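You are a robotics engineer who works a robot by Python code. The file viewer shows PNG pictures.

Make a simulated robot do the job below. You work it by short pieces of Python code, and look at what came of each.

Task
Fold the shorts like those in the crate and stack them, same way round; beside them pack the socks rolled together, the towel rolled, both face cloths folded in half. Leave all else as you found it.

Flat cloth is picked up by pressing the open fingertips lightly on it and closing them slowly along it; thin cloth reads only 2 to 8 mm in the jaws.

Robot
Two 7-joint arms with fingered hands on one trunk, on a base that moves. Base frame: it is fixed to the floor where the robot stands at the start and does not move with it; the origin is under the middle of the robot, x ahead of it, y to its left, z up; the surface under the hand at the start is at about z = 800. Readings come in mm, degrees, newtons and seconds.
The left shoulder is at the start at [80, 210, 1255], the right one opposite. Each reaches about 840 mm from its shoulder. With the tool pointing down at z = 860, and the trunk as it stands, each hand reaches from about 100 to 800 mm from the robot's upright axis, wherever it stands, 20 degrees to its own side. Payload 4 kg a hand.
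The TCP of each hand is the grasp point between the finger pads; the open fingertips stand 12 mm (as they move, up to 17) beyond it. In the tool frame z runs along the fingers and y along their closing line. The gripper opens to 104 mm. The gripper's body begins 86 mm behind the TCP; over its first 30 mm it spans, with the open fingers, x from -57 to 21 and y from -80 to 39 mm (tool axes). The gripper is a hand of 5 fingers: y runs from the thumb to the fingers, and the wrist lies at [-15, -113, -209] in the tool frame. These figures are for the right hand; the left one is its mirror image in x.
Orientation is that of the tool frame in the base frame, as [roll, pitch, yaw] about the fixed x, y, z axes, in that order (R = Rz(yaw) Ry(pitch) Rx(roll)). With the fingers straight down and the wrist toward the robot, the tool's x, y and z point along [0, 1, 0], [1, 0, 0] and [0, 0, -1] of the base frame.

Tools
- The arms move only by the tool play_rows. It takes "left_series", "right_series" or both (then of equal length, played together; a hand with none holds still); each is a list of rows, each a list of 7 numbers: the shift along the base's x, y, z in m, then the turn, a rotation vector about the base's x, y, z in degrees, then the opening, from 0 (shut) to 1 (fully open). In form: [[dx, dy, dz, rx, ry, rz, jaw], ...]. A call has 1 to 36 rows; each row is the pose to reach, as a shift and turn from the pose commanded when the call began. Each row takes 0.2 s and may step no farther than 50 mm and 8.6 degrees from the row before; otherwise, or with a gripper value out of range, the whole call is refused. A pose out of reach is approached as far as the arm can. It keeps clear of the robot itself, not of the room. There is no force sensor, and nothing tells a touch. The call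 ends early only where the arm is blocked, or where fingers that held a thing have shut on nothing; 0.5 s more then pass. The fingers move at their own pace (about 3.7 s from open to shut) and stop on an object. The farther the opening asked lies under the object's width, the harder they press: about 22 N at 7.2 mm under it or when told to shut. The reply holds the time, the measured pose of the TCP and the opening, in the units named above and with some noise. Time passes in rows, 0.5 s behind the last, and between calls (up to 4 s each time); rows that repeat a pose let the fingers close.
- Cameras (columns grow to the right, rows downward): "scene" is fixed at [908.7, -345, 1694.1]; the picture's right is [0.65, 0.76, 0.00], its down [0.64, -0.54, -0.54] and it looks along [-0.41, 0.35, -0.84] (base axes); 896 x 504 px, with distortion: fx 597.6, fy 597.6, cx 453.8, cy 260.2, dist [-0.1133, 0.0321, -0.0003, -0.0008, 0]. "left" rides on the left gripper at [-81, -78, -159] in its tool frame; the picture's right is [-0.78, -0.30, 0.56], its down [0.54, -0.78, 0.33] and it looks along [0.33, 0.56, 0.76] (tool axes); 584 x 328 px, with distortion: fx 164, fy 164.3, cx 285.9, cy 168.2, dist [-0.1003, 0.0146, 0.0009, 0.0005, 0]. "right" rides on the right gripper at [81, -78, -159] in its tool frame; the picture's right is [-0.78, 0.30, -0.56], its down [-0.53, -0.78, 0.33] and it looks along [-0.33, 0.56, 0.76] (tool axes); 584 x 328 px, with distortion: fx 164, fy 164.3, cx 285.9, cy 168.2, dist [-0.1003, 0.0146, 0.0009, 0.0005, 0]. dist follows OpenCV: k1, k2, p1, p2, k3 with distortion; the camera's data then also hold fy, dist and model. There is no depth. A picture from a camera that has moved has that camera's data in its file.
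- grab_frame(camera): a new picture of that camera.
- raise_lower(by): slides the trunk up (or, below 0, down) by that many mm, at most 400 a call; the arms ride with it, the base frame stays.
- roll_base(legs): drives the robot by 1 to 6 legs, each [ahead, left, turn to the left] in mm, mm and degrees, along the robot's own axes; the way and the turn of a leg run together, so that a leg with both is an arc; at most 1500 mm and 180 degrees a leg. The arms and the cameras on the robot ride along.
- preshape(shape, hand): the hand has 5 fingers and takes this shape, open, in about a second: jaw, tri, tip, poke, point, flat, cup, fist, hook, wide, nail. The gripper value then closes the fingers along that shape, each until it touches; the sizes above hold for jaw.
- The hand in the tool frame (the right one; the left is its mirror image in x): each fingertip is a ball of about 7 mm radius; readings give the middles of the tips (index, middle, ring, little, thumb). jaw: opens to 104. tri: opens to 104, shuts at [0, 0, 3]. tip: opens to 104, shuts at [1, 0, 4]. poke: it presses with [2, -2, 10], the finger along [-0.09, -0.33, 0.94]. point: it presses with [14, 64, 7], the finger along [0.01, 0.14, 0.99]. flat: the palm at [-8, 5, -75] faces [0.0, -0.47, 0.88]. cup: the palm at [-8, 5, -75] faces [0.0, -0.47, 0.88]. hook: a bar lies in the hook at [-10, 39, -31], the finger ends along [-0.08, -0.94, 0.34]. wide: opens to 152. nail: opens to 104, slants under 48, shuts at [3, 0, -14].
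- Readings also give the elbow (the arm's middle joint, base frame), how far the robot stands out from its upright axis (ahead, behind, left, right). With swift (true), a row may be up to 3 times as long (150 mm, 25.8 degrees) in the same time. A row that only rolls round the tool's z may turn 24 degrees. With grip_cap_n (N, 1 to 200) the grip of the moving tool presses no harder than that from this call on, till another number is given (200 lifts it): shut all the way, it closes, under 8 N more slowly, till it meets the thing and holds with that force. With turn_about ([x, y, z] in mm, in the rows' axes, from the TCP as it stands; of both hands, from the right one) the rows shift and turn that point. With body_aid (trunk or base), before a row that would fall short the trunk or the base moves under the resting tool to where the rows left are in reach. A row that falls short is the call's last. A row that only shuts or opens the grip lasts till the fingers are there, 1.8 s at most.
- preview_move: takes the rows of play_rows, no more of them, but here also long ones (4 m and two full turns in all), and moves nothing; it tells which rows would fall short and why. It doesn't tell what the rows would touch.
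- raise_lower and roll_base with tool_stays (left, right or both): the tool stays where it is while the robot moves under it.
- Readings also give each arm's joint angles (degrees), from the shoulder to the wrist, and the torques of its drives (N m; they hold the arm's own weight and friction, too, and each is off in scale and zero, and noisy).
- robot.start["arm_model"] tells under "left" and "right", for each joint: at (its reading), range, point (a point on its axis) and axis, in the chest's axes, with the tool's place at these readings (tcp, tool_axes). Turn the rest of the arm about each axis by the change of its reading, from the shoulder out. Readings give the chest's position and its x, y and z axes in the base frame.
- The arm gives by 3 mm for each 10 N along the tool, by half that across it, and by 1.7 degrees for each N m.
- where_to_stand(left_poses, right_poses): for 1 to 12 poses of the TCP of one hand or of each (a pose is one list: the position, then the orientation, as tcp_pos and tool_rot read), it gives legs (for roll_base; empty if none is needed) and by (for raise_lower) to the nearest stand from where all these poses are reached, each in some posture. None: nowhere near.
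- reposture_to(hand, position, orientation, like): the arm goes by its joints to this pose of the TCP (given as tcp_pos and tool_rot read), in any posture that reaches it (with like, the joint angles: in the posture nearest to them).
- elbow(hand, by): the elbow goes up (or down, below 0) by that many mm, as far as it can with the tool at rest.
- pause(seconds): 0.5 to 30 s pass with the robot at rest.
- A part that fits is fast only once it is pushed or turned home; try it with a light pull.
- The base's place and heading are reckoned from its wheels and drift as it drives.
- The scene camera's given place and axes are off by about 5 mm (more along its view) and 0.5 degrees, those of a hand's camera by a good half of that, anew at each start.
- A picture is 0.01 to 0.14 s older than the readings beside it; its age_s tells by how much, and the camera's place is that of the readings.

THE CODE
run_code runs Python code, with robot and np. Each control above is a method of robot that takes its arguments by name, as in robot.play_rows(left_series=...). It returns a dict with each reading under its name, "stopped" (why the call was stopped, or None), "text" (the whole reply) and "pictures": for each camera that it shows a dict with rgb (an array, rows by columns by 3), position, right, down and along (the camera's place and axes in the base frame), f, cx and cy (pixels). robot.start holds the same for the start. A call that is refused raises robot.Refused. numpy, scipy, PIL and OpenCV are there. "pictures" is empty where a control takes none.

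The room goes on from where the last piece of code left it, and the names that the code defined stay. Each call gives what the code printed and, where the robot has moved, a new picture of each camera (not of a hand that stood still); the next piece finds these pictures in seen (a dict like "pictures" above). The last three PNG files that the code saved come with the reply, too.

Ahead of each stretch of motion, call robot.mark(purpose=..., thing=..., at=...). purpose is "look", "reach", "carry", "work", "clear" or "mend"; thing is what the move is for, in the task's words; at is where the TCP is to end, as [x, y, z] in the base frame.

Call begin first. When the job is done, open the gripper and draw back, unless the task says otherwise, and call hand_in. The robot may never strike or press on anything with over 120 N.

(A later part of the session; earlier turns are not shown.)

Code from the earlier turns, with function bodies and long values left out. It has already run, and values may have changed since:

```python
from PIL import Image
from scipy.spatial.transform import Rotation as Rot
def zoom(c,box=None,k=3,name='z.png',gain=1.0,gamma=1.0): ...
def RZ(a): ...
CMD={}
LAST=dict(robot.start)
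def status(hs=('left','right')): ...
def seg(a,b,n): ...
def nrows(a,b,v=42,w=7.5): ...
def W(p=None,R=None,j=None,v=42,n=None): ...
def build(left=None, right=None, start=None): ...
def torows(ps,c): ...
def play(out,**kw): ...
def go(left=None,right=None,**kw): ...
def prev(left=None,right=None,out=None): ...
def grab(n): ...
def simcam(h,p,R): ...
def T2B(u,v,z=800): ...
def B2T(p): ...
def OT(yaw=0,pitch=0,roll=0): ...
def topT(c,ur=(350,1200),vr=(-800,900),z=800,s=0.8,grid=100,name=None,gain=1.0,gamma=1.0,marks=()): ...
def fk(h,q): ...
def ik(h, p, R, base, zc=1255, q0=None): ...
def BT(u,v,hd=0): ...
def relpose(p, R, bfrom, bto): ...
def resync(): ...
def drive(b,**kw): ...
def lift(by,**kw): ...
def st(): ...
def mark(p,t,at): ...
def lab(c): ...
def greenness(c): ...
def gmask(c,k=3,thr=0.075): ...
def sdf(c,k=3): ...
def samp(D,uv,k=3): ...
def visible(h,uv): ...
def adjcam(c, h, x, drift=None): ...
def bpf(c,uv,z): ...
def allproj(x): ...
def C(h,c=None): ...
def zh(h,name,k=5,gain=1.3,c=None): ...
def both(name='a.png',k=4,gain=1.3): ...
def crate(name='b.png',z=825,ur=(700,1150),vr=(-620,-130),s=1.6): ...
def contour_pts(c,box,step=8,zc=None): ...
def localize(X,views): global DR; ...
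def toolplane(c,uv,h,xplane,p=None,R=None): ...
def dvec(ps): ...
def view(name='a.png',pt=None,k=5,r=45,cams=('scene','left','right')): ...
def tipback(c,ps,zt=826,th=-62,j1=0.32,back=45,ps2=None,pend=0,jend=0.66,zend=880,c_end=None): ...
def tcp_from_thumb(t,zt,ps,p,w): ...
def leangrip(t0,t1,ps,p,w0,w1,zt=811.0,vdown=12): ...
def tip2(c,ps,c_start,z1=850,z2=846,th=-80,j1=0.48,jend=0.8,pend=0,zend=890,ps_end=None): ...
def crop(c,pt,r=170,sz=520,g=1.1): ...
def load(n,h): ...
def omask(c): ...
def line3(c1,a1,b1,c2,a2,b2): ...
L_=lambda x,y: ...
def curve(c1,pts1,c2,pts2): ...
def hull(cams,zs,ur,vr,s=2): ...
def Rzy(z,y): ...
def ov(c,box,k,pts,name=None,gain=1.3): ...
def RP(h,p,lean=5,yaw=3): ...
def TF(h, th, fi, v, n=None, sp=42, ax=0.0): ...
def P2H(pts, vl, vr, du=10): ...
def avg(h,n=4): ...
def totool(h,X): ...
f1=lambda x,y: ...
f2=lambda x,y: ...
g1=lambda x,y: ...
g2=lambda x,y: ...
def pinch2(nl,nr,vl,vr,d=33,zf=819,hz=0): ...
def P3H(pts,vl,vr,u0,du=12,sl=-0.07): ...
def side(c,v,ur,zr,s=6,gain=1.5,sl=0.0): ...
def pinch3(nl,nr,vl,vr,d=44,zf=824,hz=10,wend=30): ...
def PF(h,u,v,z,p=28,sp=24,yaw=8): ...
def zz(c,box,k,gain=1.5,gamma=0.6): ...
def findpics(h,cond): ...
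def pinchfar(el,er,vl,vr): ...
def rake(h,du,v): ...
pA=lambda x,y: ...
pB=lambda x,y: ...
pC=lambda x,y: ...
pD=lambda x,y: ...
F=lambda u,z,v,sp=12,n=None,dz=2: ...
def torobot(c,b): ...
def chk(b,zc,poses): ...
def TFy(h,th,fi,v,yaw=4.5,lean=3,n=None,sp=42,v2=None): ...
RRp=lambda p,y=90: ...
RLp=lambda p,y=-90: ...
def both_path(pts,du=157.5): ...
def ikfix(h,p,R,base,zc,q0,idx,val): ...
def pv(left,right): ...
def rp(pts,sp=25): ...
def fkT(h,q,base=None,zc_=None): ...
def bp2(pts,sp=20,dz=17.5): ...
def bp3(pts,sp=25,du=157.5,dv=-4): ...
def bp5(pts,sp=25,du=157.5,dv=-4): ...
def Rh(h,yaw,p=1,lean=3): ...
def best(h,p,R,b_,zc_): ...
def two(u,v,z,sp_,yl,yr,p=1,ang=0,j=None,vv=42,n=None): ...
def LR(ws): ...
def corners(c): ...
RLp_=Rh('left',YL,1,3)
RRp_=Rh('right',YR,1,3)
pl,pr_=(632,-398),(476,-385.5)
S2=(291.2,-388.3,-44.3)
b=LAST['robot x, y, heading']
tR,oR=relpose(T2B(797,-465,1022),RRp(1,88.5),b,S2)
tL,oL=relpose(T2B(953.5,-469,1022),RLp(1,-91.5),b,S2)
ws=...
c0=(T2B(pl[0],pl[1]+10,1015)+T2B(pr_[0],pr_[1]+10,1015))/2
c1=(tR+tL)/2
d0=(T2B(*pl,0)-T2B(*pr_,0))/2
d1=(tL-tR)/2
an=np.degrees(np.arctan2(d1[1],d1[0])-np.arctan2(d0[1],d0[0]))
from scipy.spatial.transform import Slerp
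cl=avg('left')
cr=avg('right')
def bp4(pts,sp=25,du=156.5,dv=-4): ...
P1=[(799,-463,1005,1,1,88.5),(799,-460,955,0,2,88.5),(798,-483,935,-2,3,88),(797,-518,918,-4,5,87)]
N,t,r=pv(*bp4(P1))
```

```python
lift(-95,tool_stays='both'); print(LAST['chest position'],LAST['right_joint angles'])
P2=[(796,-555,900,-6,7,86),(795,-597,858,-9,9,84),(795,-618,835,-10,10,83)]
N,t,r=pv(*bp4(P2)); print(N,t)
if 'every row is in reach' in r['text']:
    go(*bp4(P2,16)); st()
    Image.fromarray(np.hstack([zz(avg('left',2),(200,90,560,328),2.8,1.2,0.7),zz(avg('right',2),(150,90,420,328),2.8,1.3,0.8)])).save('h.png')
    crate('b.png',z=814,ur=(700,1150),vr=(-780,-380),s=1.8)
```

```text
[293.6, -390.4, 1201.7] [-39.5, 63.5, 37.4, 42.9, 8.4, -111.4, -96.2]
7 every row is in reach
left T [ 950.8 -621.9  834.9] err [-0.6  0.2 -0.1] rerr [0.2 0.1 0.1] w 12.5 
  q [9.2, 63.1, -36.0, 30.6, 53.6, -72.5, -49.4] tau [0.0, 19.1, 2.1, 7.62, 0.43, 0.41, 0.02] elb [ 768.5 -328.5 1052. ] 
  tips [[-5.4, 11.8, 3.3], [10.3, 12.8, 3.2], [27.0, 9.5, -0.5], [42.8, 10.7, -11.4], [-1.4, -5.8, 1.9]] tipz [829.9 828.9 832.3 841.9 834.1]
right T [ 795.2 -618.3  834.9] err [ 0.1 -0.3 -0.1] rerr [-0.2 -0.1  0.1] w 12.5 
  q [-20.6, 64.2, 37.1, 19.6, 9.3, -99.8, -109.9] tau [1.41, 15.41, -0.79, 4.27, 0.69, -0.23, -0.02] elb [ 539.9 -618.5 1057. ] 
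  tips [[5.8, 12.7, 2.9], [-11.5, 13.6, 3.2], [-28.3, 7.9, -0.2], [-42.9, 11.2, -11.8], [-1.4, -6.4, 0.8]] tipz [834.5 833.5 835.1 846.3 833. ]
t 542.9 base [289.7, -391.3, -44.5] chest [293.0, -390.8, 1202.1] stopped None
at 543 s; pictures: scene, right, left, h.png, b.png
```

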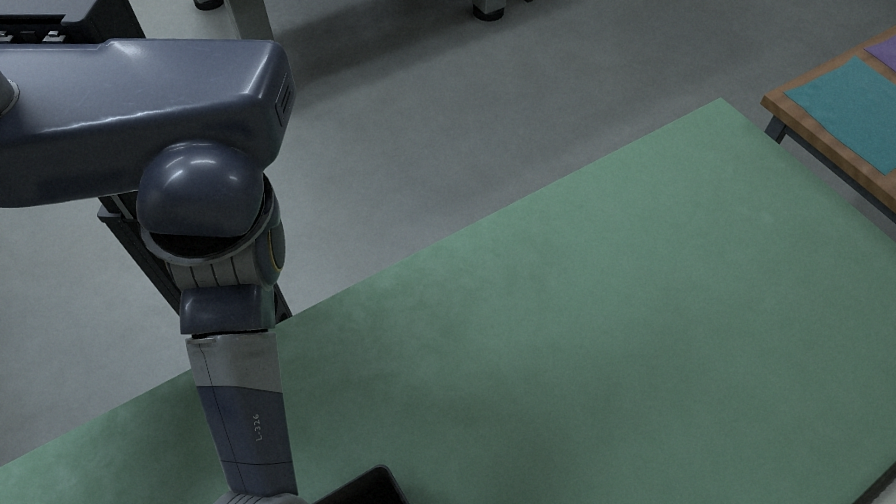

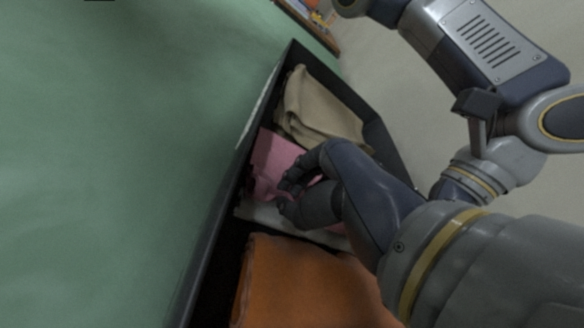

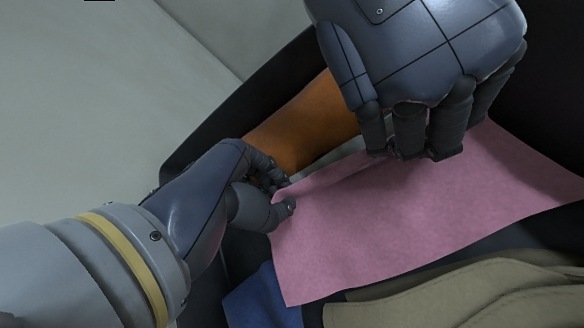

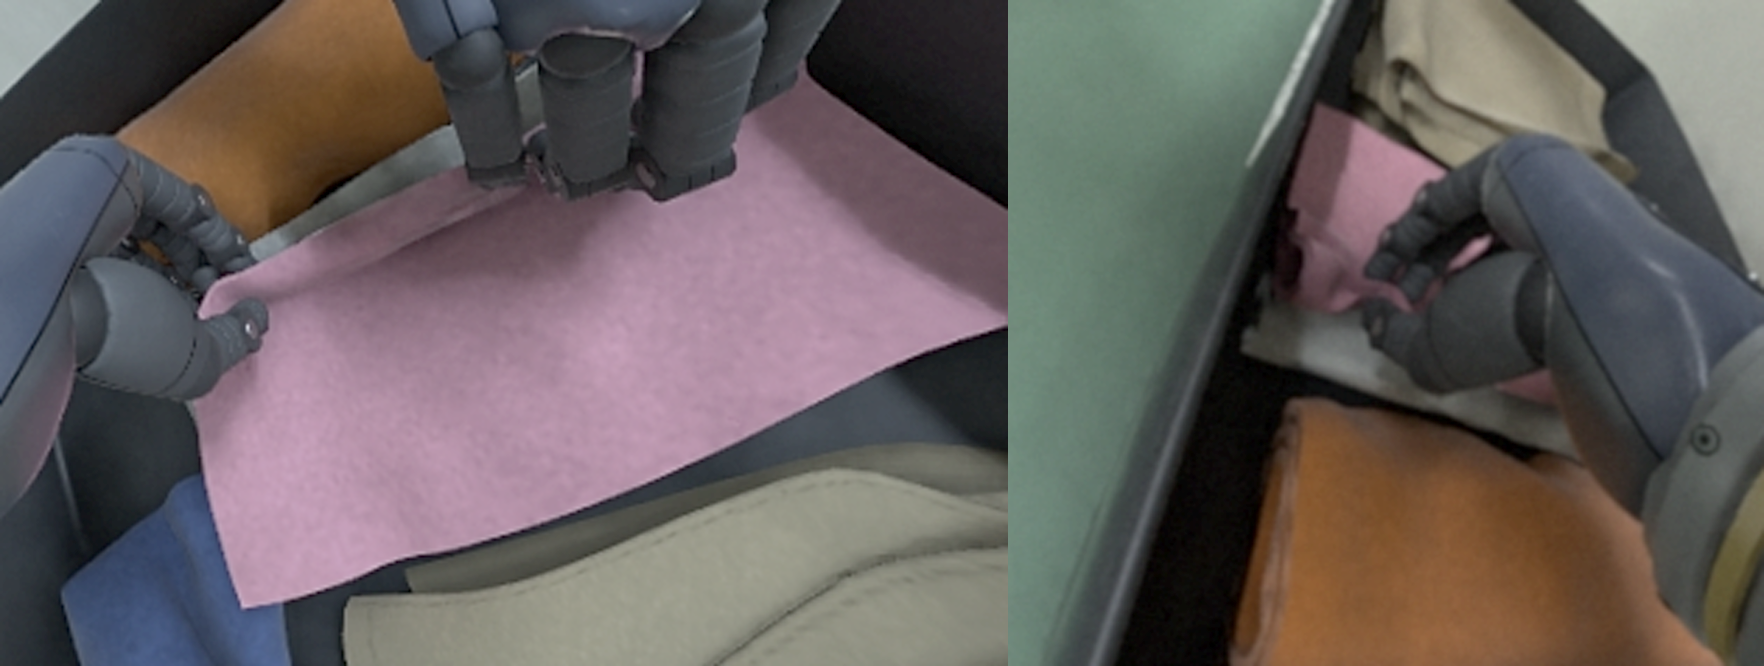

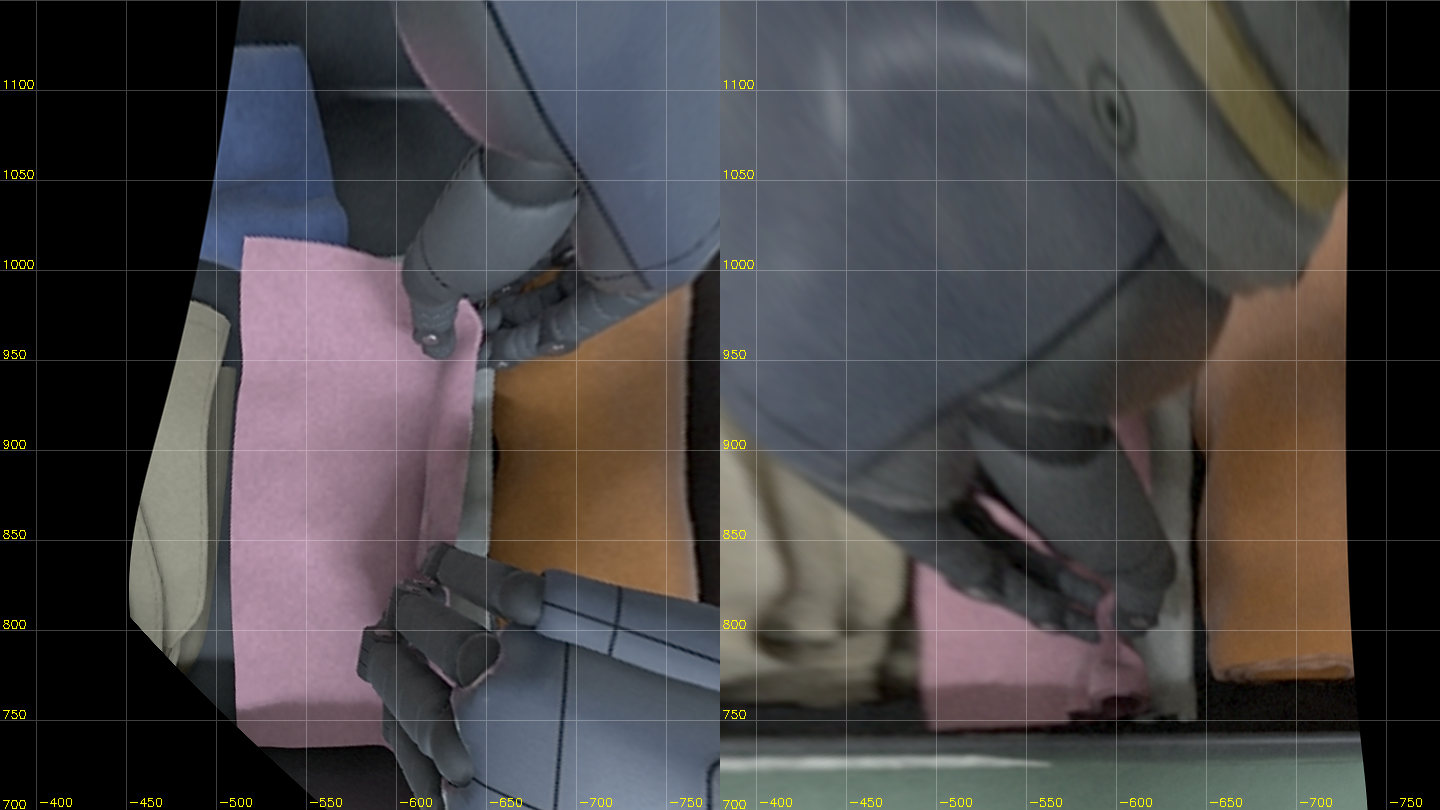

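```python
def bp5(pts,sp=25,du=156.5,dv=-4):
    L=[W(T2B(p[0]+du,p[1]+dv,p[2]),RLp(p[3],-91.5),j=p[6],v=sp,n=p[7]) for p in pts]; Rr=[W(T2B(p[0],p[1],p[2]),RRp(p[4],p[5]),j=p[6],v=sp,n=p[7]) for p in pts]
    return L,Rr
P3=[(794,-624,833,-10,10,83,0.0,2),(794,-626,833,-10,10,83,0.27,3),(794,-628,834,-10,10,83,0.27,2),(794,-639,845,-10,10,83,0.3,3),(791,-645,868,-8,7,83,0.3,2),(783,-635,900,-2,4,76,0.35,2)]
N,t,r=pv(*bp5(P3)); print(N,t)
if 'every row is in reach' in r['text']:
    mark('clear','pink face cloth',T2B(783,-635,900))
    go(*bp5(P3)); st()
    Image.fromarray(np.hstack([zz(avg('left',2),(200,90,560,328),2.8,1.2,0.7),zz(avg('right',2),(150,90,420,328),2.8,1.3,0.8)])).save('h.png')
    crate('b.png',z=814,ur=(700,1150),vr=(-780,-380),s=1.8)
```

```text
14 every row is in reach
left T [ 939.3 -638.5  899.5] err [-0.1  0.5 -0.5] rerr [ 0.5  0.  -0. ] w 36.3 
  q [12.3, 61.7, -32.7, 44.0, 55.1, -77.1, -44.8] tau [-0.31, 19.32, 2.57, 7.23, 0.55, 0.42, 0.0] elb [ 769.6 -315.2 1045. ] 
  tips [[-6.4, 26.5, 4.6], [11.1, 25.2, 3.8], [27.8, 25.3, -0.1], [43.2, 27.7, -12.1], [1.0, -25.7, 2.2]] tipz [894.1 894.  897.  908.  898.4]
right T [ 783.5 -634.3  899.3] err [ 0.6  0.6 -0.7] rerr [ 0.2 -0.1 -0.1] w 35.0 
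  q [-26.9, 60.9, 36.7, 44.1, 8.6, -111.4, -98.5] tau [0.58, 14.51, -1.55, 4.88, 0.96, -0.17, 0.0] elb [ 535.6 -588.8 1042. ] 
  tips [[5.3, 25.3, 4.8], [-10.9, 25.4, 4.5], [-28.2, 26.2, 0.1], [-41.5, 27.6, -11.9], [0.1, -26.4, 3.1]] tipz [896.6 896.1 899.6 911.  894.3]
t 547.8 base [289.7, -391.3, -44.5] chest [293.2, -391.3, 1202.1] stopped None
at 548 s; pictures: scene, right, left, h.png, b.png
```

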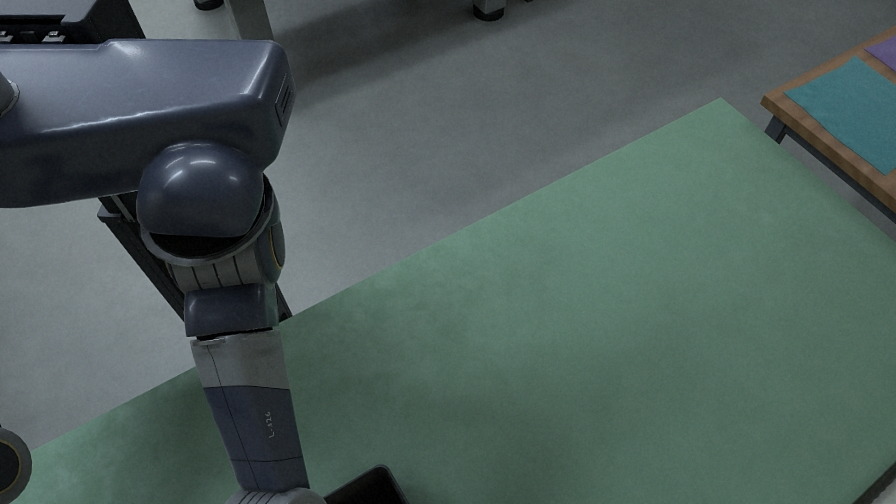

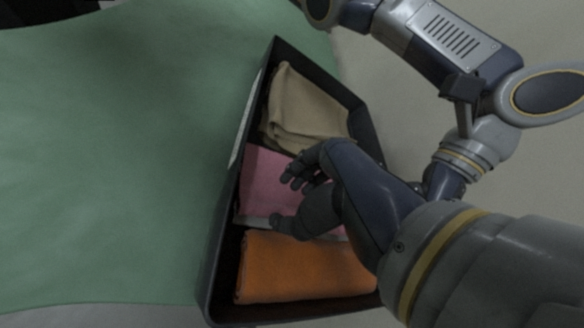

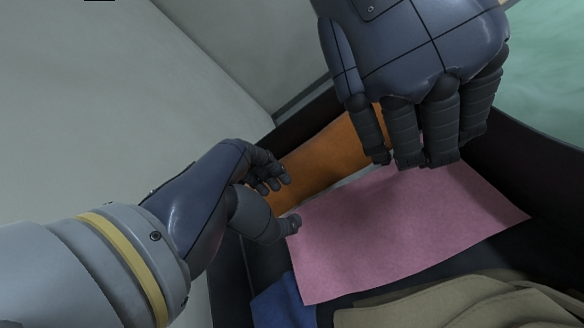

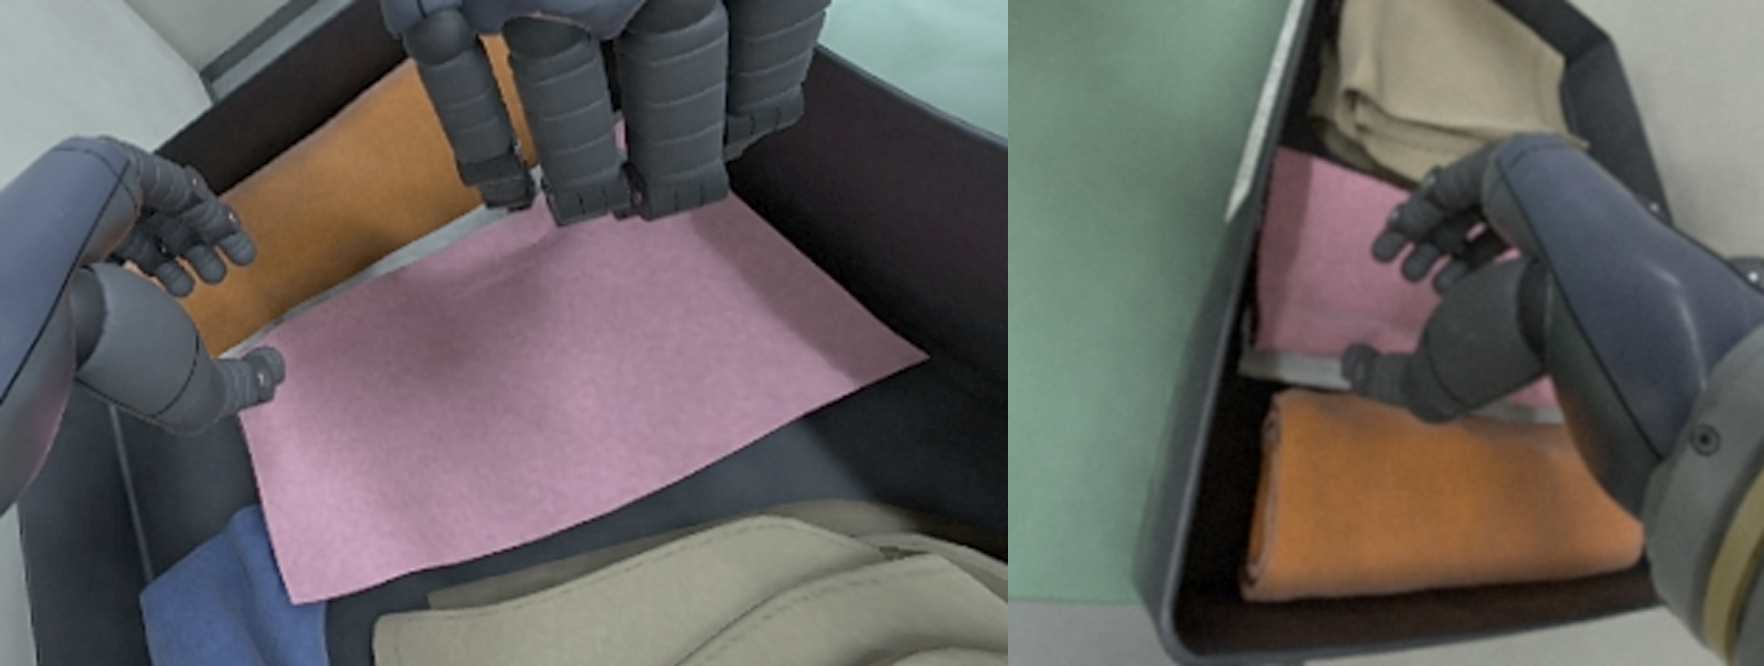

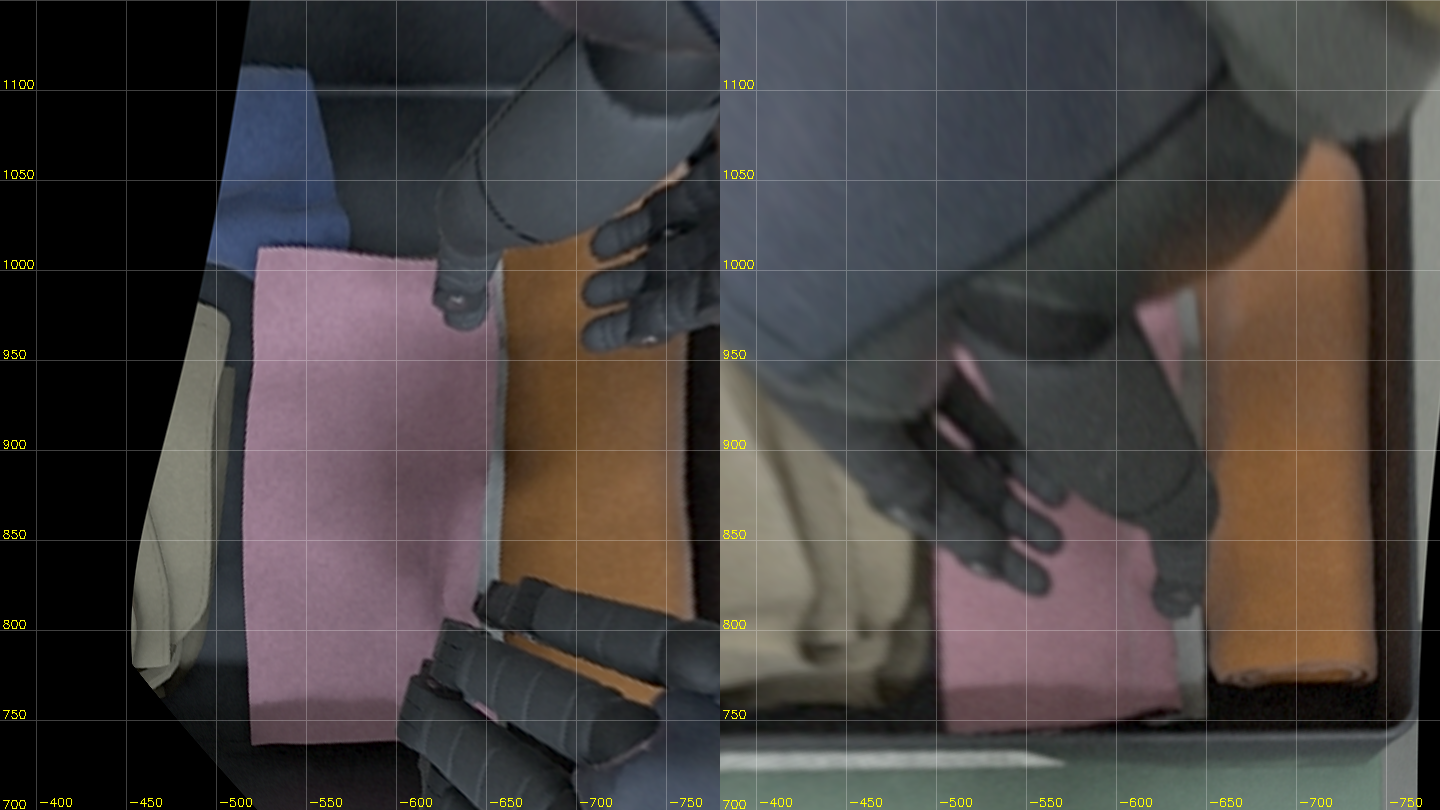

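```python
Image.fromarray(np.hstack([zz(avg('right',6),(215,130,315,250),7,1.8,0.6),zz(avg('left',4),(260,190,400,310),7,1.2,0.7)])).save('z.png')
mark('clear','crate',T2B(783,-635,1100))
lift(200); st()
cl=avg('left',5); cr=avg('right',5)
Image.fromarray(np.hstack([topT(c,(700,1150),(-790,-150),z=818,s=1.45,gamma=0.7,grid=50) for c in (cl,cr)])).save('b.png')
Image.fromarray(np.hstack([zz(cl,(230,130,480,328),3.6,1.2,0.7),zz(cr,(170,100,420,298),3.6,1.3,0.8)])).save('h.png')
```

```text
left T [ 939.9 -638.2 1098.4] err [0. 0. 0.] rerr [0. 0. 0.] w 36.3 
  q [13.0, 62.0, -34.5, 44.3, 56.5, -76.7, -44.4] tau [-0.17, 19.33, 2.85, 7.06, 0.64, 0.33, -0.04] elb [ 772.1 -311.8 1245. ] 
  tips [[-6.4, 26.5, 4.6], [11.1, 25.2, 3.8], [27.8, 25.3, -0.1], [43.2, 27.7, -12.1], [1.0, -25.7, 2.2]] tipz [1093.  1092.9 1095.9 1106.9 1097.3]
right T [ 783.6 -634.6 1099. ] err [0. 0. 0.] rerr [0. 0. 0.] w 35.0 
  q [-27.5, 61.2, 38.4, 44.4, 7.0, -111.8, -99.1] tau [0.57, 15.35, -1.62, 4.97, 0.92, -0.3, 0.03] elb [ 537.3 -586.6 1243. ] 
  tips [[5.3, 25.3, 4.8], [-10.9, 25.4, 4.5], [-28.2, 26.2, 0.1], [-41.5, 27.6, -11.9], [0.1, -26.4, 3.1]] tipz [1096.4 1095.8 1099.3 1110.6 1094. ]
t 551.0 base [289.7, -391.3, -44.5] chest [293.9, -391.7, 1400.8] stopped None
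at 551 s; pictures: scene, right, left, z.png, b.png, h.png
```

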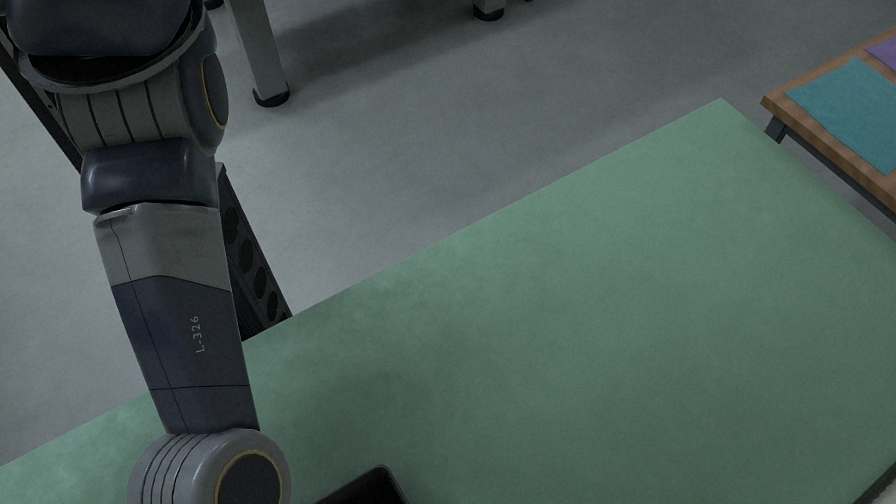

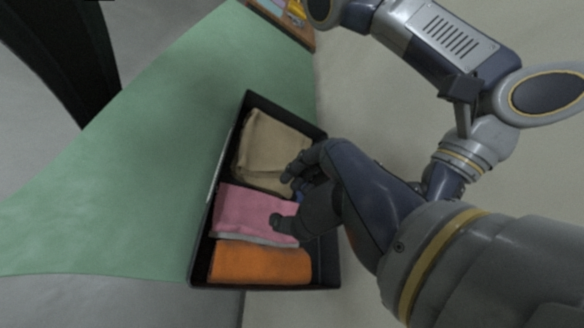

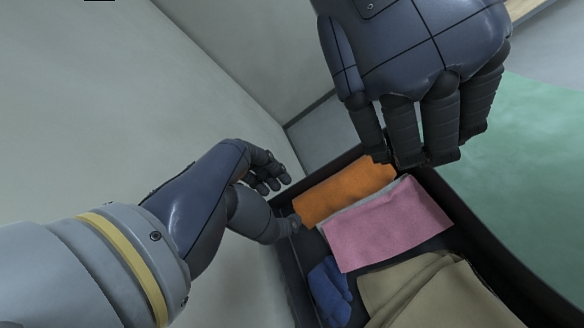

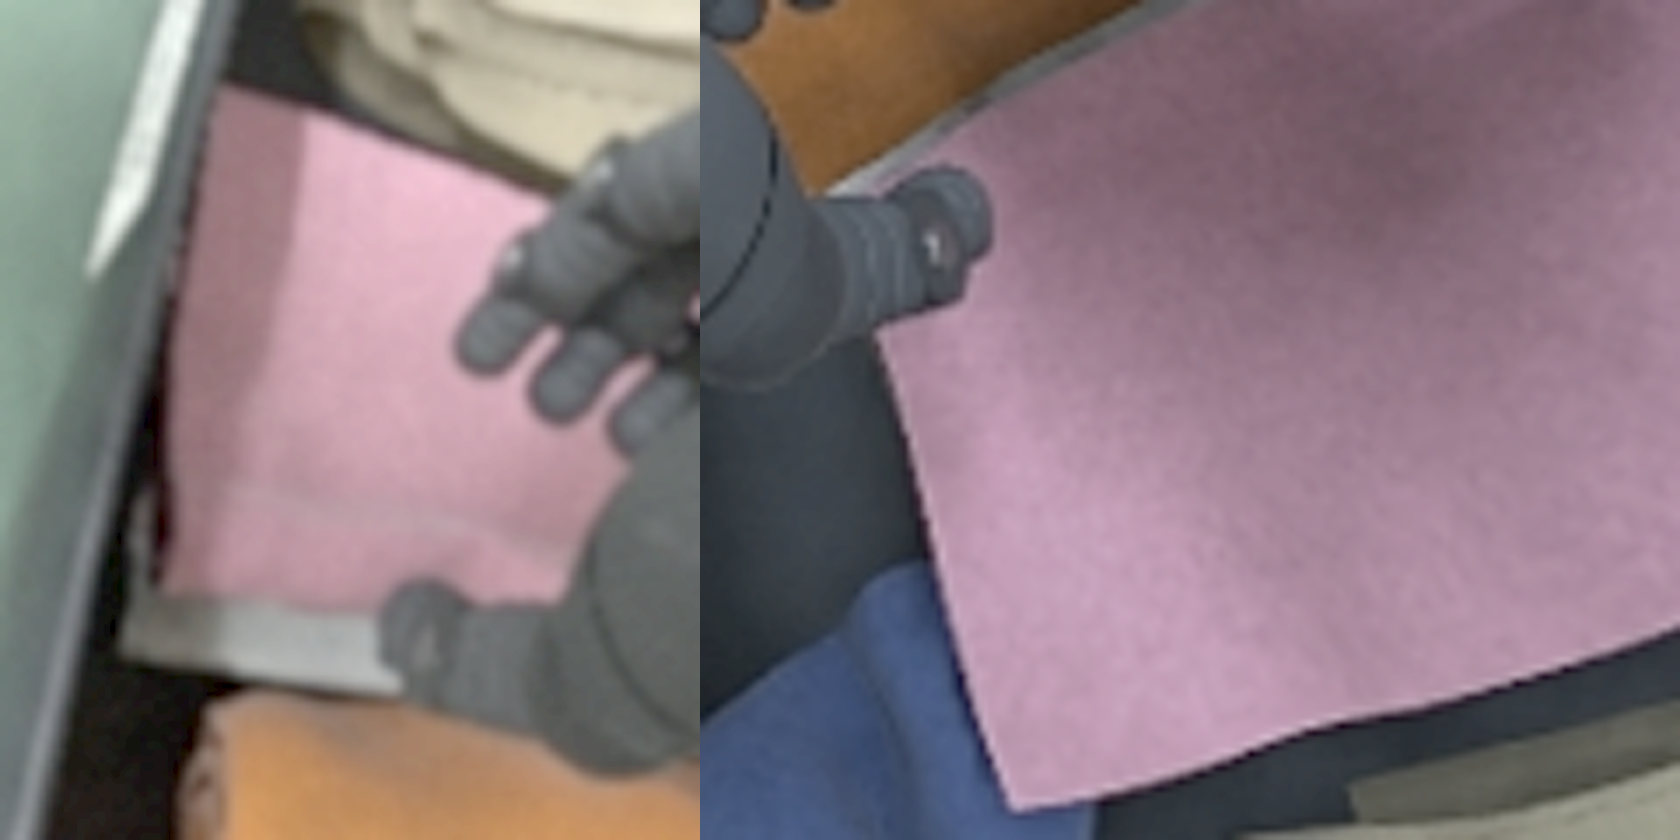

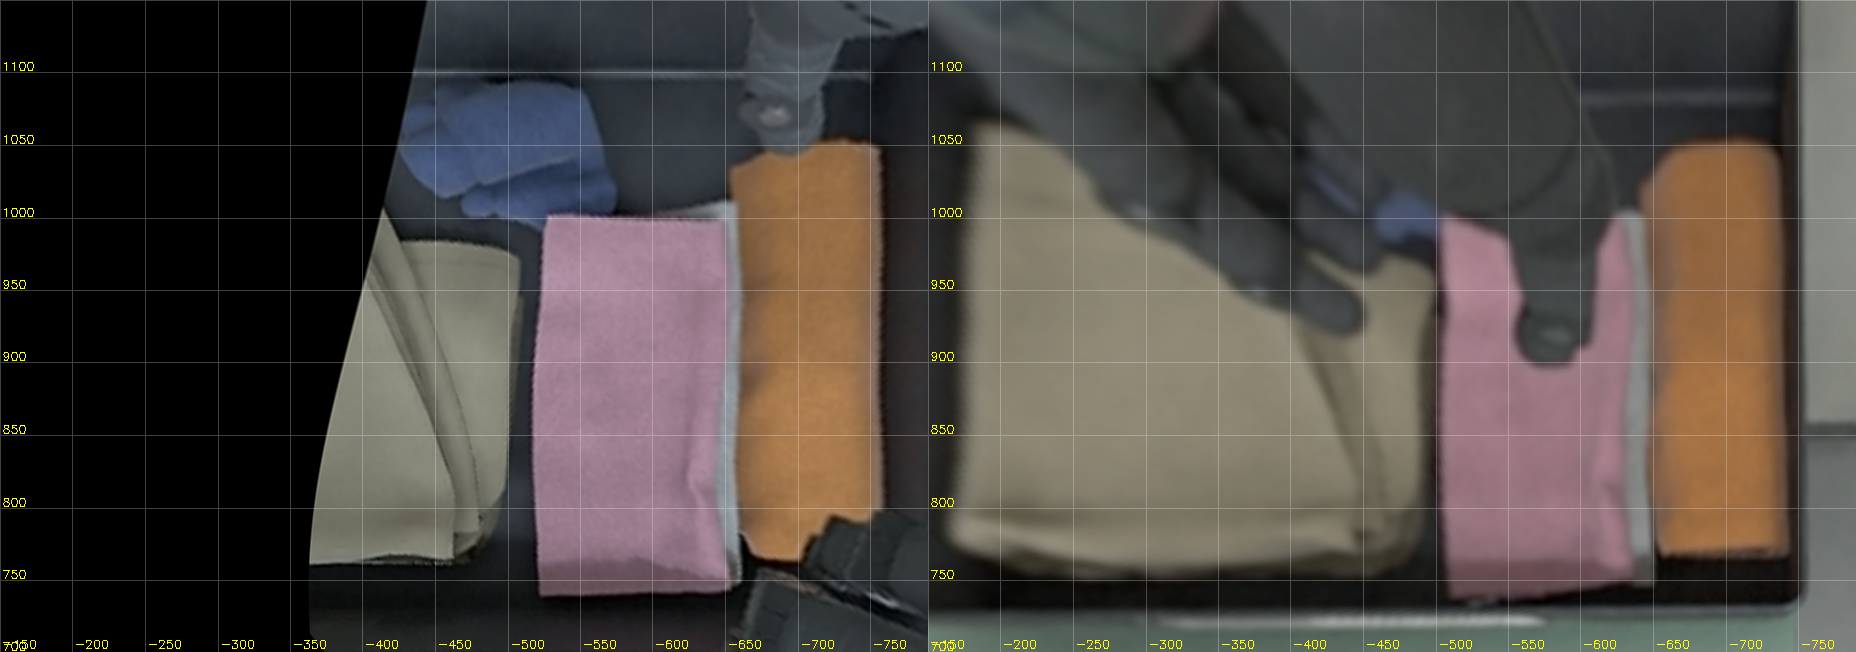

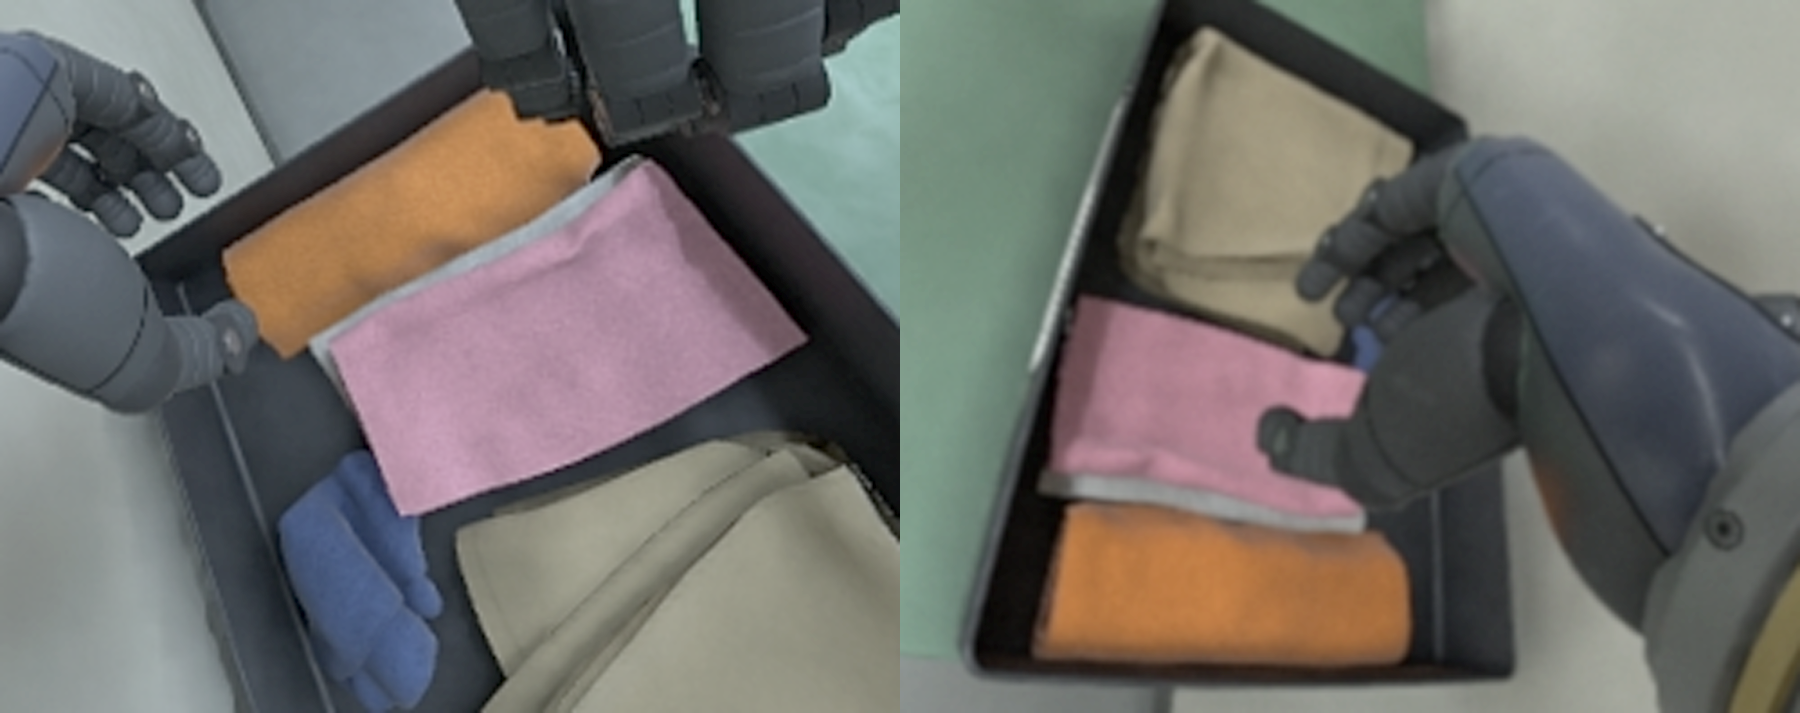

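```python
L=[W(T2B(760,-440,1085),Rh('left',-65,1,3),1.0,v=30)]; Rr=[W(T2B(610,-625,1060),Rh('right',35,1,3),1.0,v=30)]
L[0]['n']=12
N,t,r=pv(L,Rr); print(N,t)
if 'every row is in reach' in r['text']:
    mark('clear','crate',T2B(610,-625,1060))
    go(L,Rr); st()
    cl=avg('left',5); cr=avg('right',5)
    Image.fromarray(np.hstack([topT(c,(380,1150),(-790,-130),z=818,s=1.2,gamma=0.7,grid=50) for c in (cl,cr)])).save('b.png')
    Image.fromarray(np.hstack([zz(cl,(130,60,400,328),3.3,1.2,0.7),zz(cr,(170,40,440,308),3.3,1.3,0.8)])).save('h.png')
```

```text
12 every row is in reach
left T [ 758.9 -440.2 1086.6] err [-1.1  0.   1.6] rerr [0.  0.  0.3] w 99.7 
  q [45.5, 3.2, -37.2, 123.6, 25.6, -94.5, -26.1] tau [-0.39, 5.1, 0.22, 6.45, 0.45, 0.66, 0.02] elb [ 529.7 -208.7 1100. ] 
  tips [[-7.3, 58.0, 3.7], [11.4, 58.8, 3.6], [28.3, 59.9, 0.5], [43.7, 57.3, -19.8], [-0.1, -59.2, 0.8]] tipz [1084.3 1083.4 1085.7 1105.1 1084.8]
right T [ 609.2 -624.5 1060.7] err [-0.7  0.6  0.7] rerr [-0.1  0.   0.4] w 97.7 
  q [-48.8, 16.1, 51.5, 108.8, 25.9, -108.2, -62.7] tau [0.93, 5.51, -1.18, 5.15, 0.94, 0.38, -0.04] elb [ 349.1 -529.3 1109. ] 
  tips [[7.1, 59.1, 3.6], [-11.0, 58.7, 4.0], [-27.9, 59.9, 0.2], [-43.0, 56.2, -18.8], [0.3, -59.0, 2.4]] tipz [1058.4 1057.1 1060.  1078.2 1057.4]
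t 554.5 base [289.7, -391.3, -44.5] chest [291.5, -390.1, 1400.6] stopped None
at 557 s; pictures: scene, right, left, b.png, h.png
```

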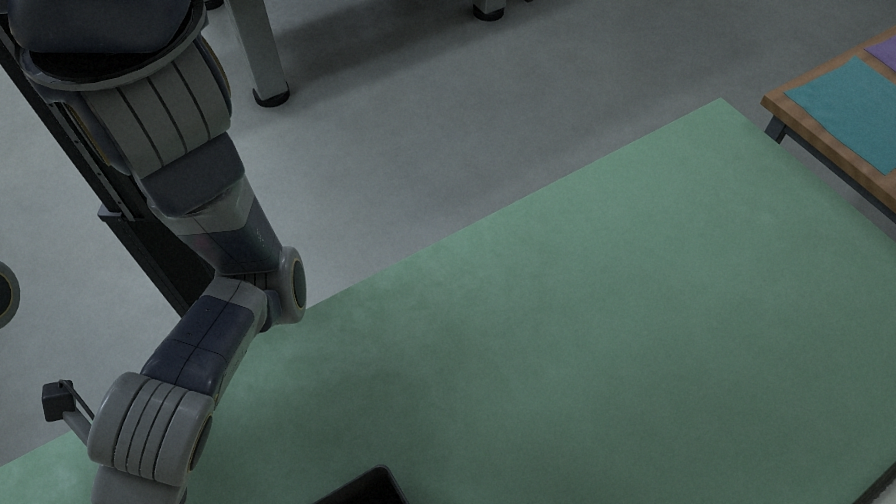

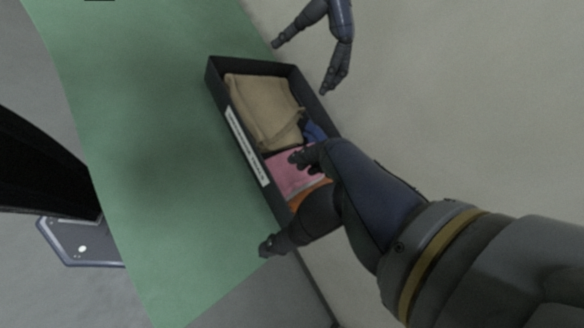

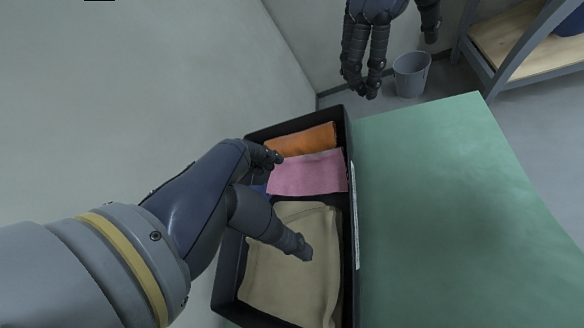

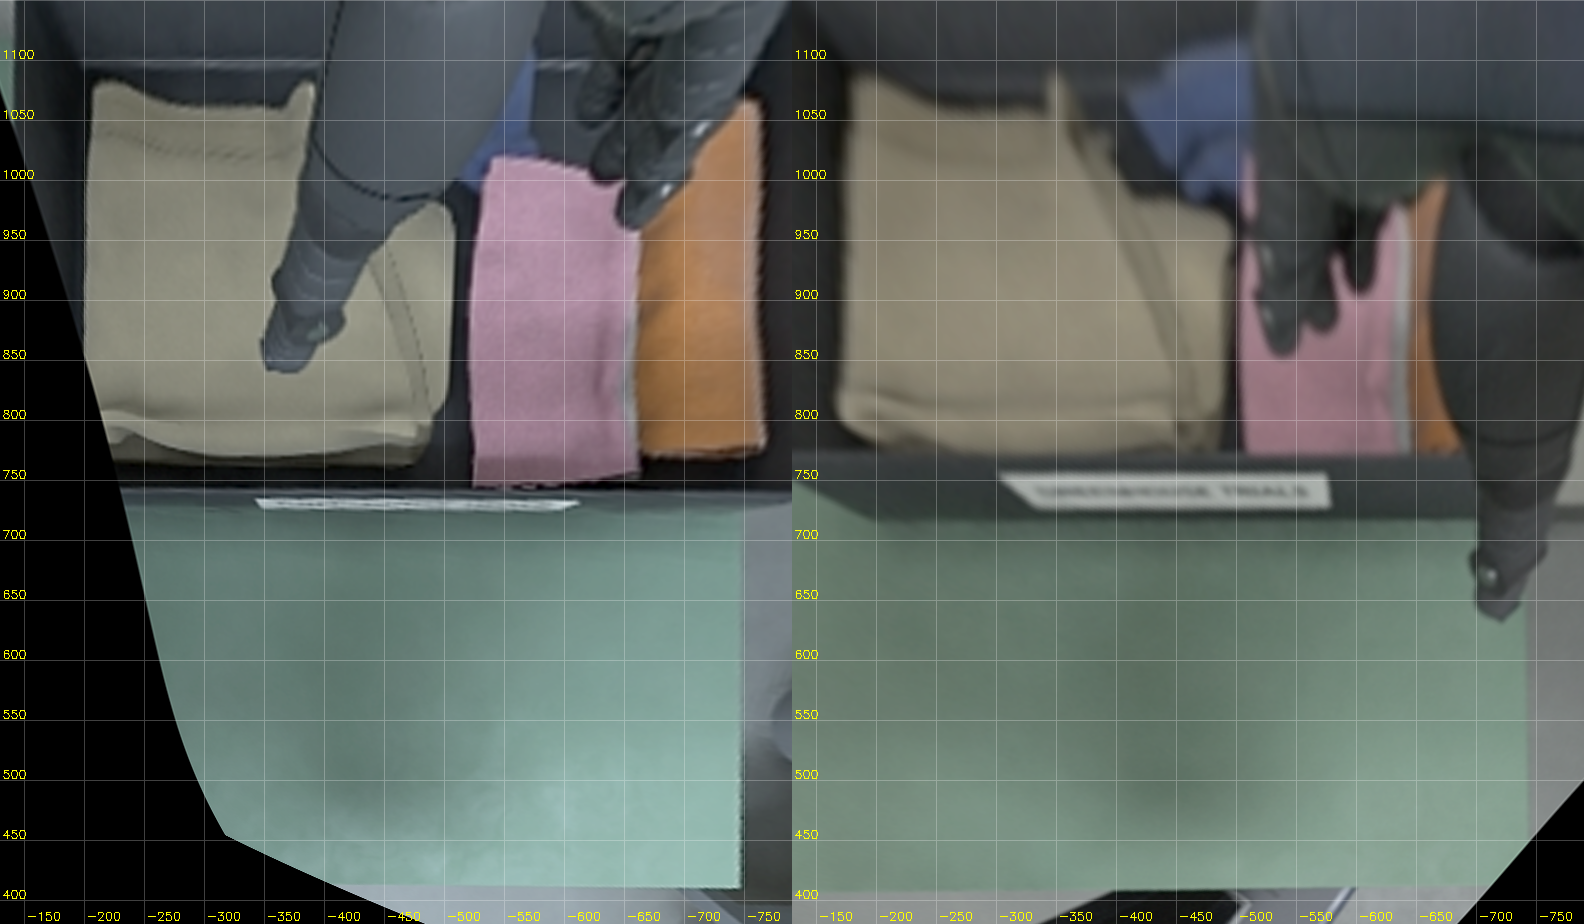

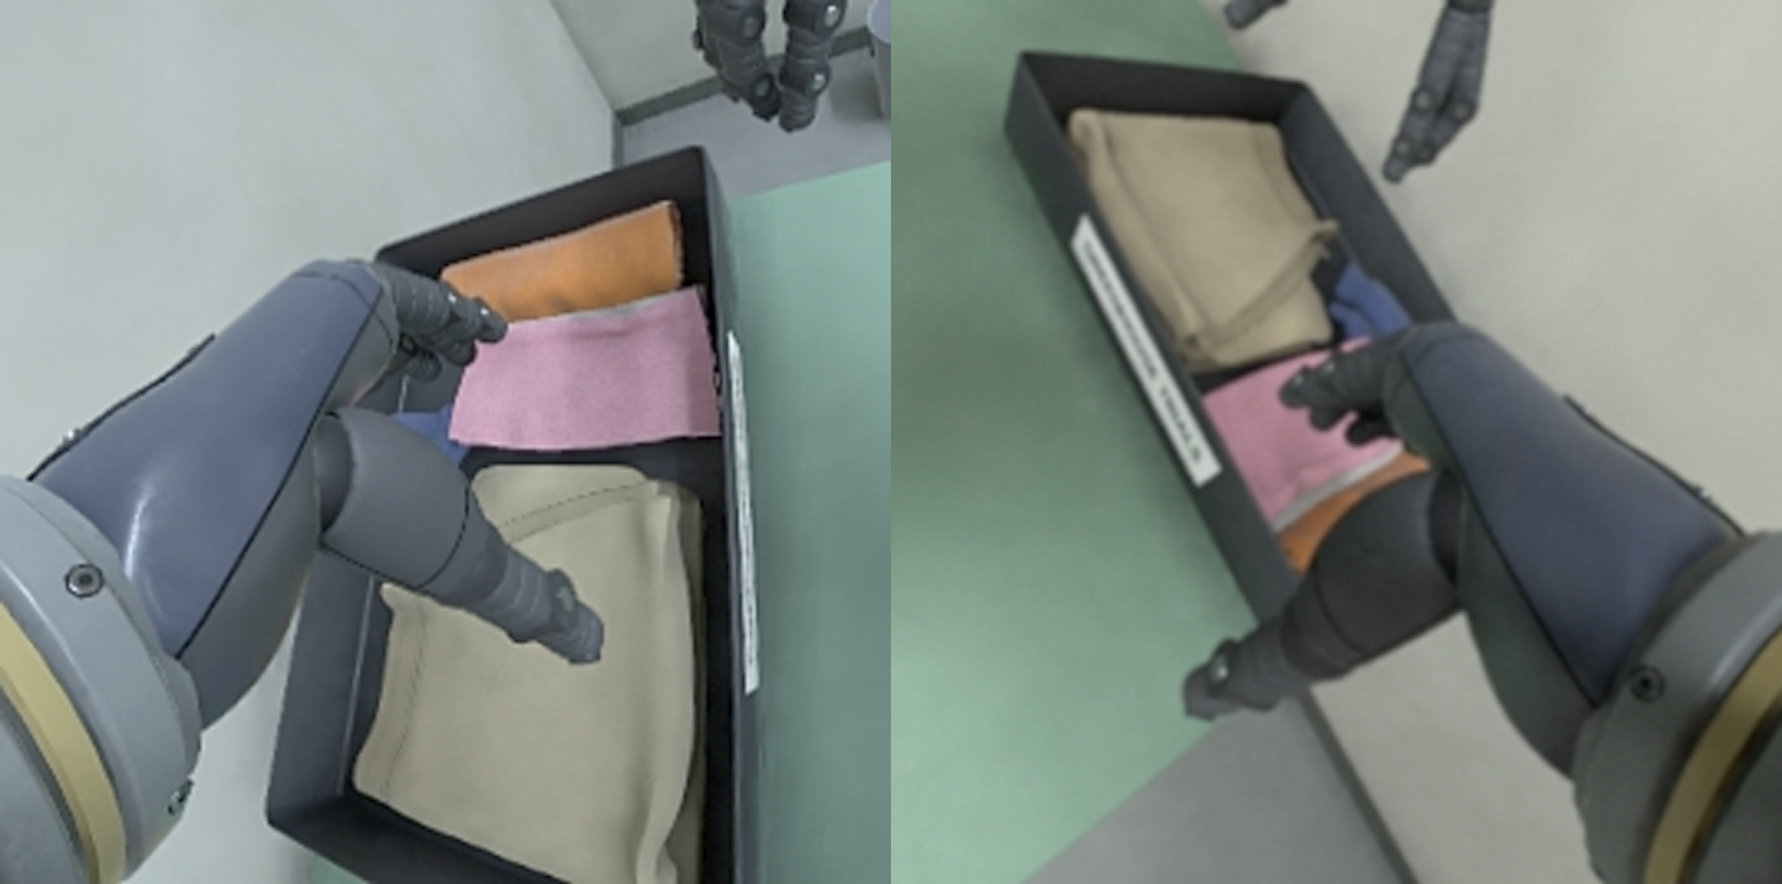

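```python
a=robot.start['pictures']['scene']['rgb']; b_=grab('scene')['rgb']
Image.fromarray(np.vstack([np.clip(a*1.3,0,255).astype(np.uint8),np.clip(b_*1.3,0,255).astype(np.uint8)])).save('a.png')
def cornerpx(im):
    g=im[450:504,330:430].astype(float).mean(2)<35; ys,xs=np.where(g); k=np.argsort(ys)[:15]; return xs[k].mean()+330,ys[k].mean()+450
print(cornerpx(a),cornerpx(b_))
```

```text
(np.float64(382.73333333333335), np.float64(463.3333333333333)) (np.float64(378.6), np.float64(467.6))
at 559 s; pictures: a.png
```

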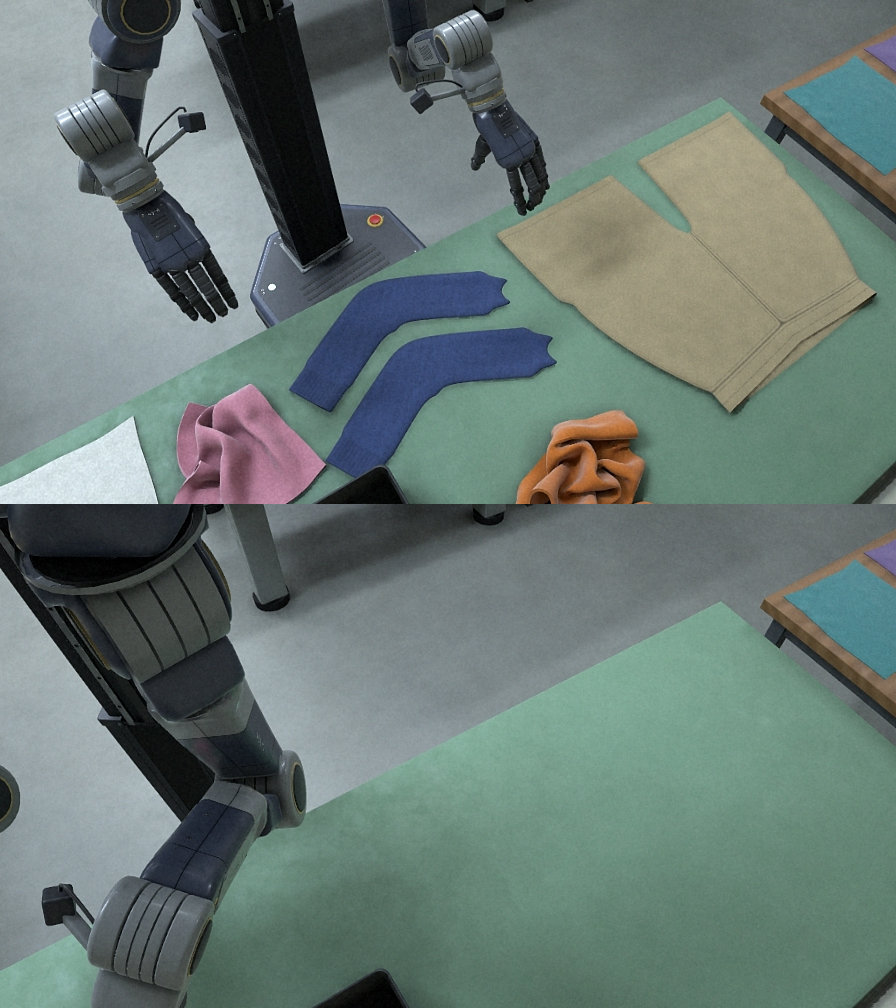

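Request:
hand_in()

```text
Handed in.
```

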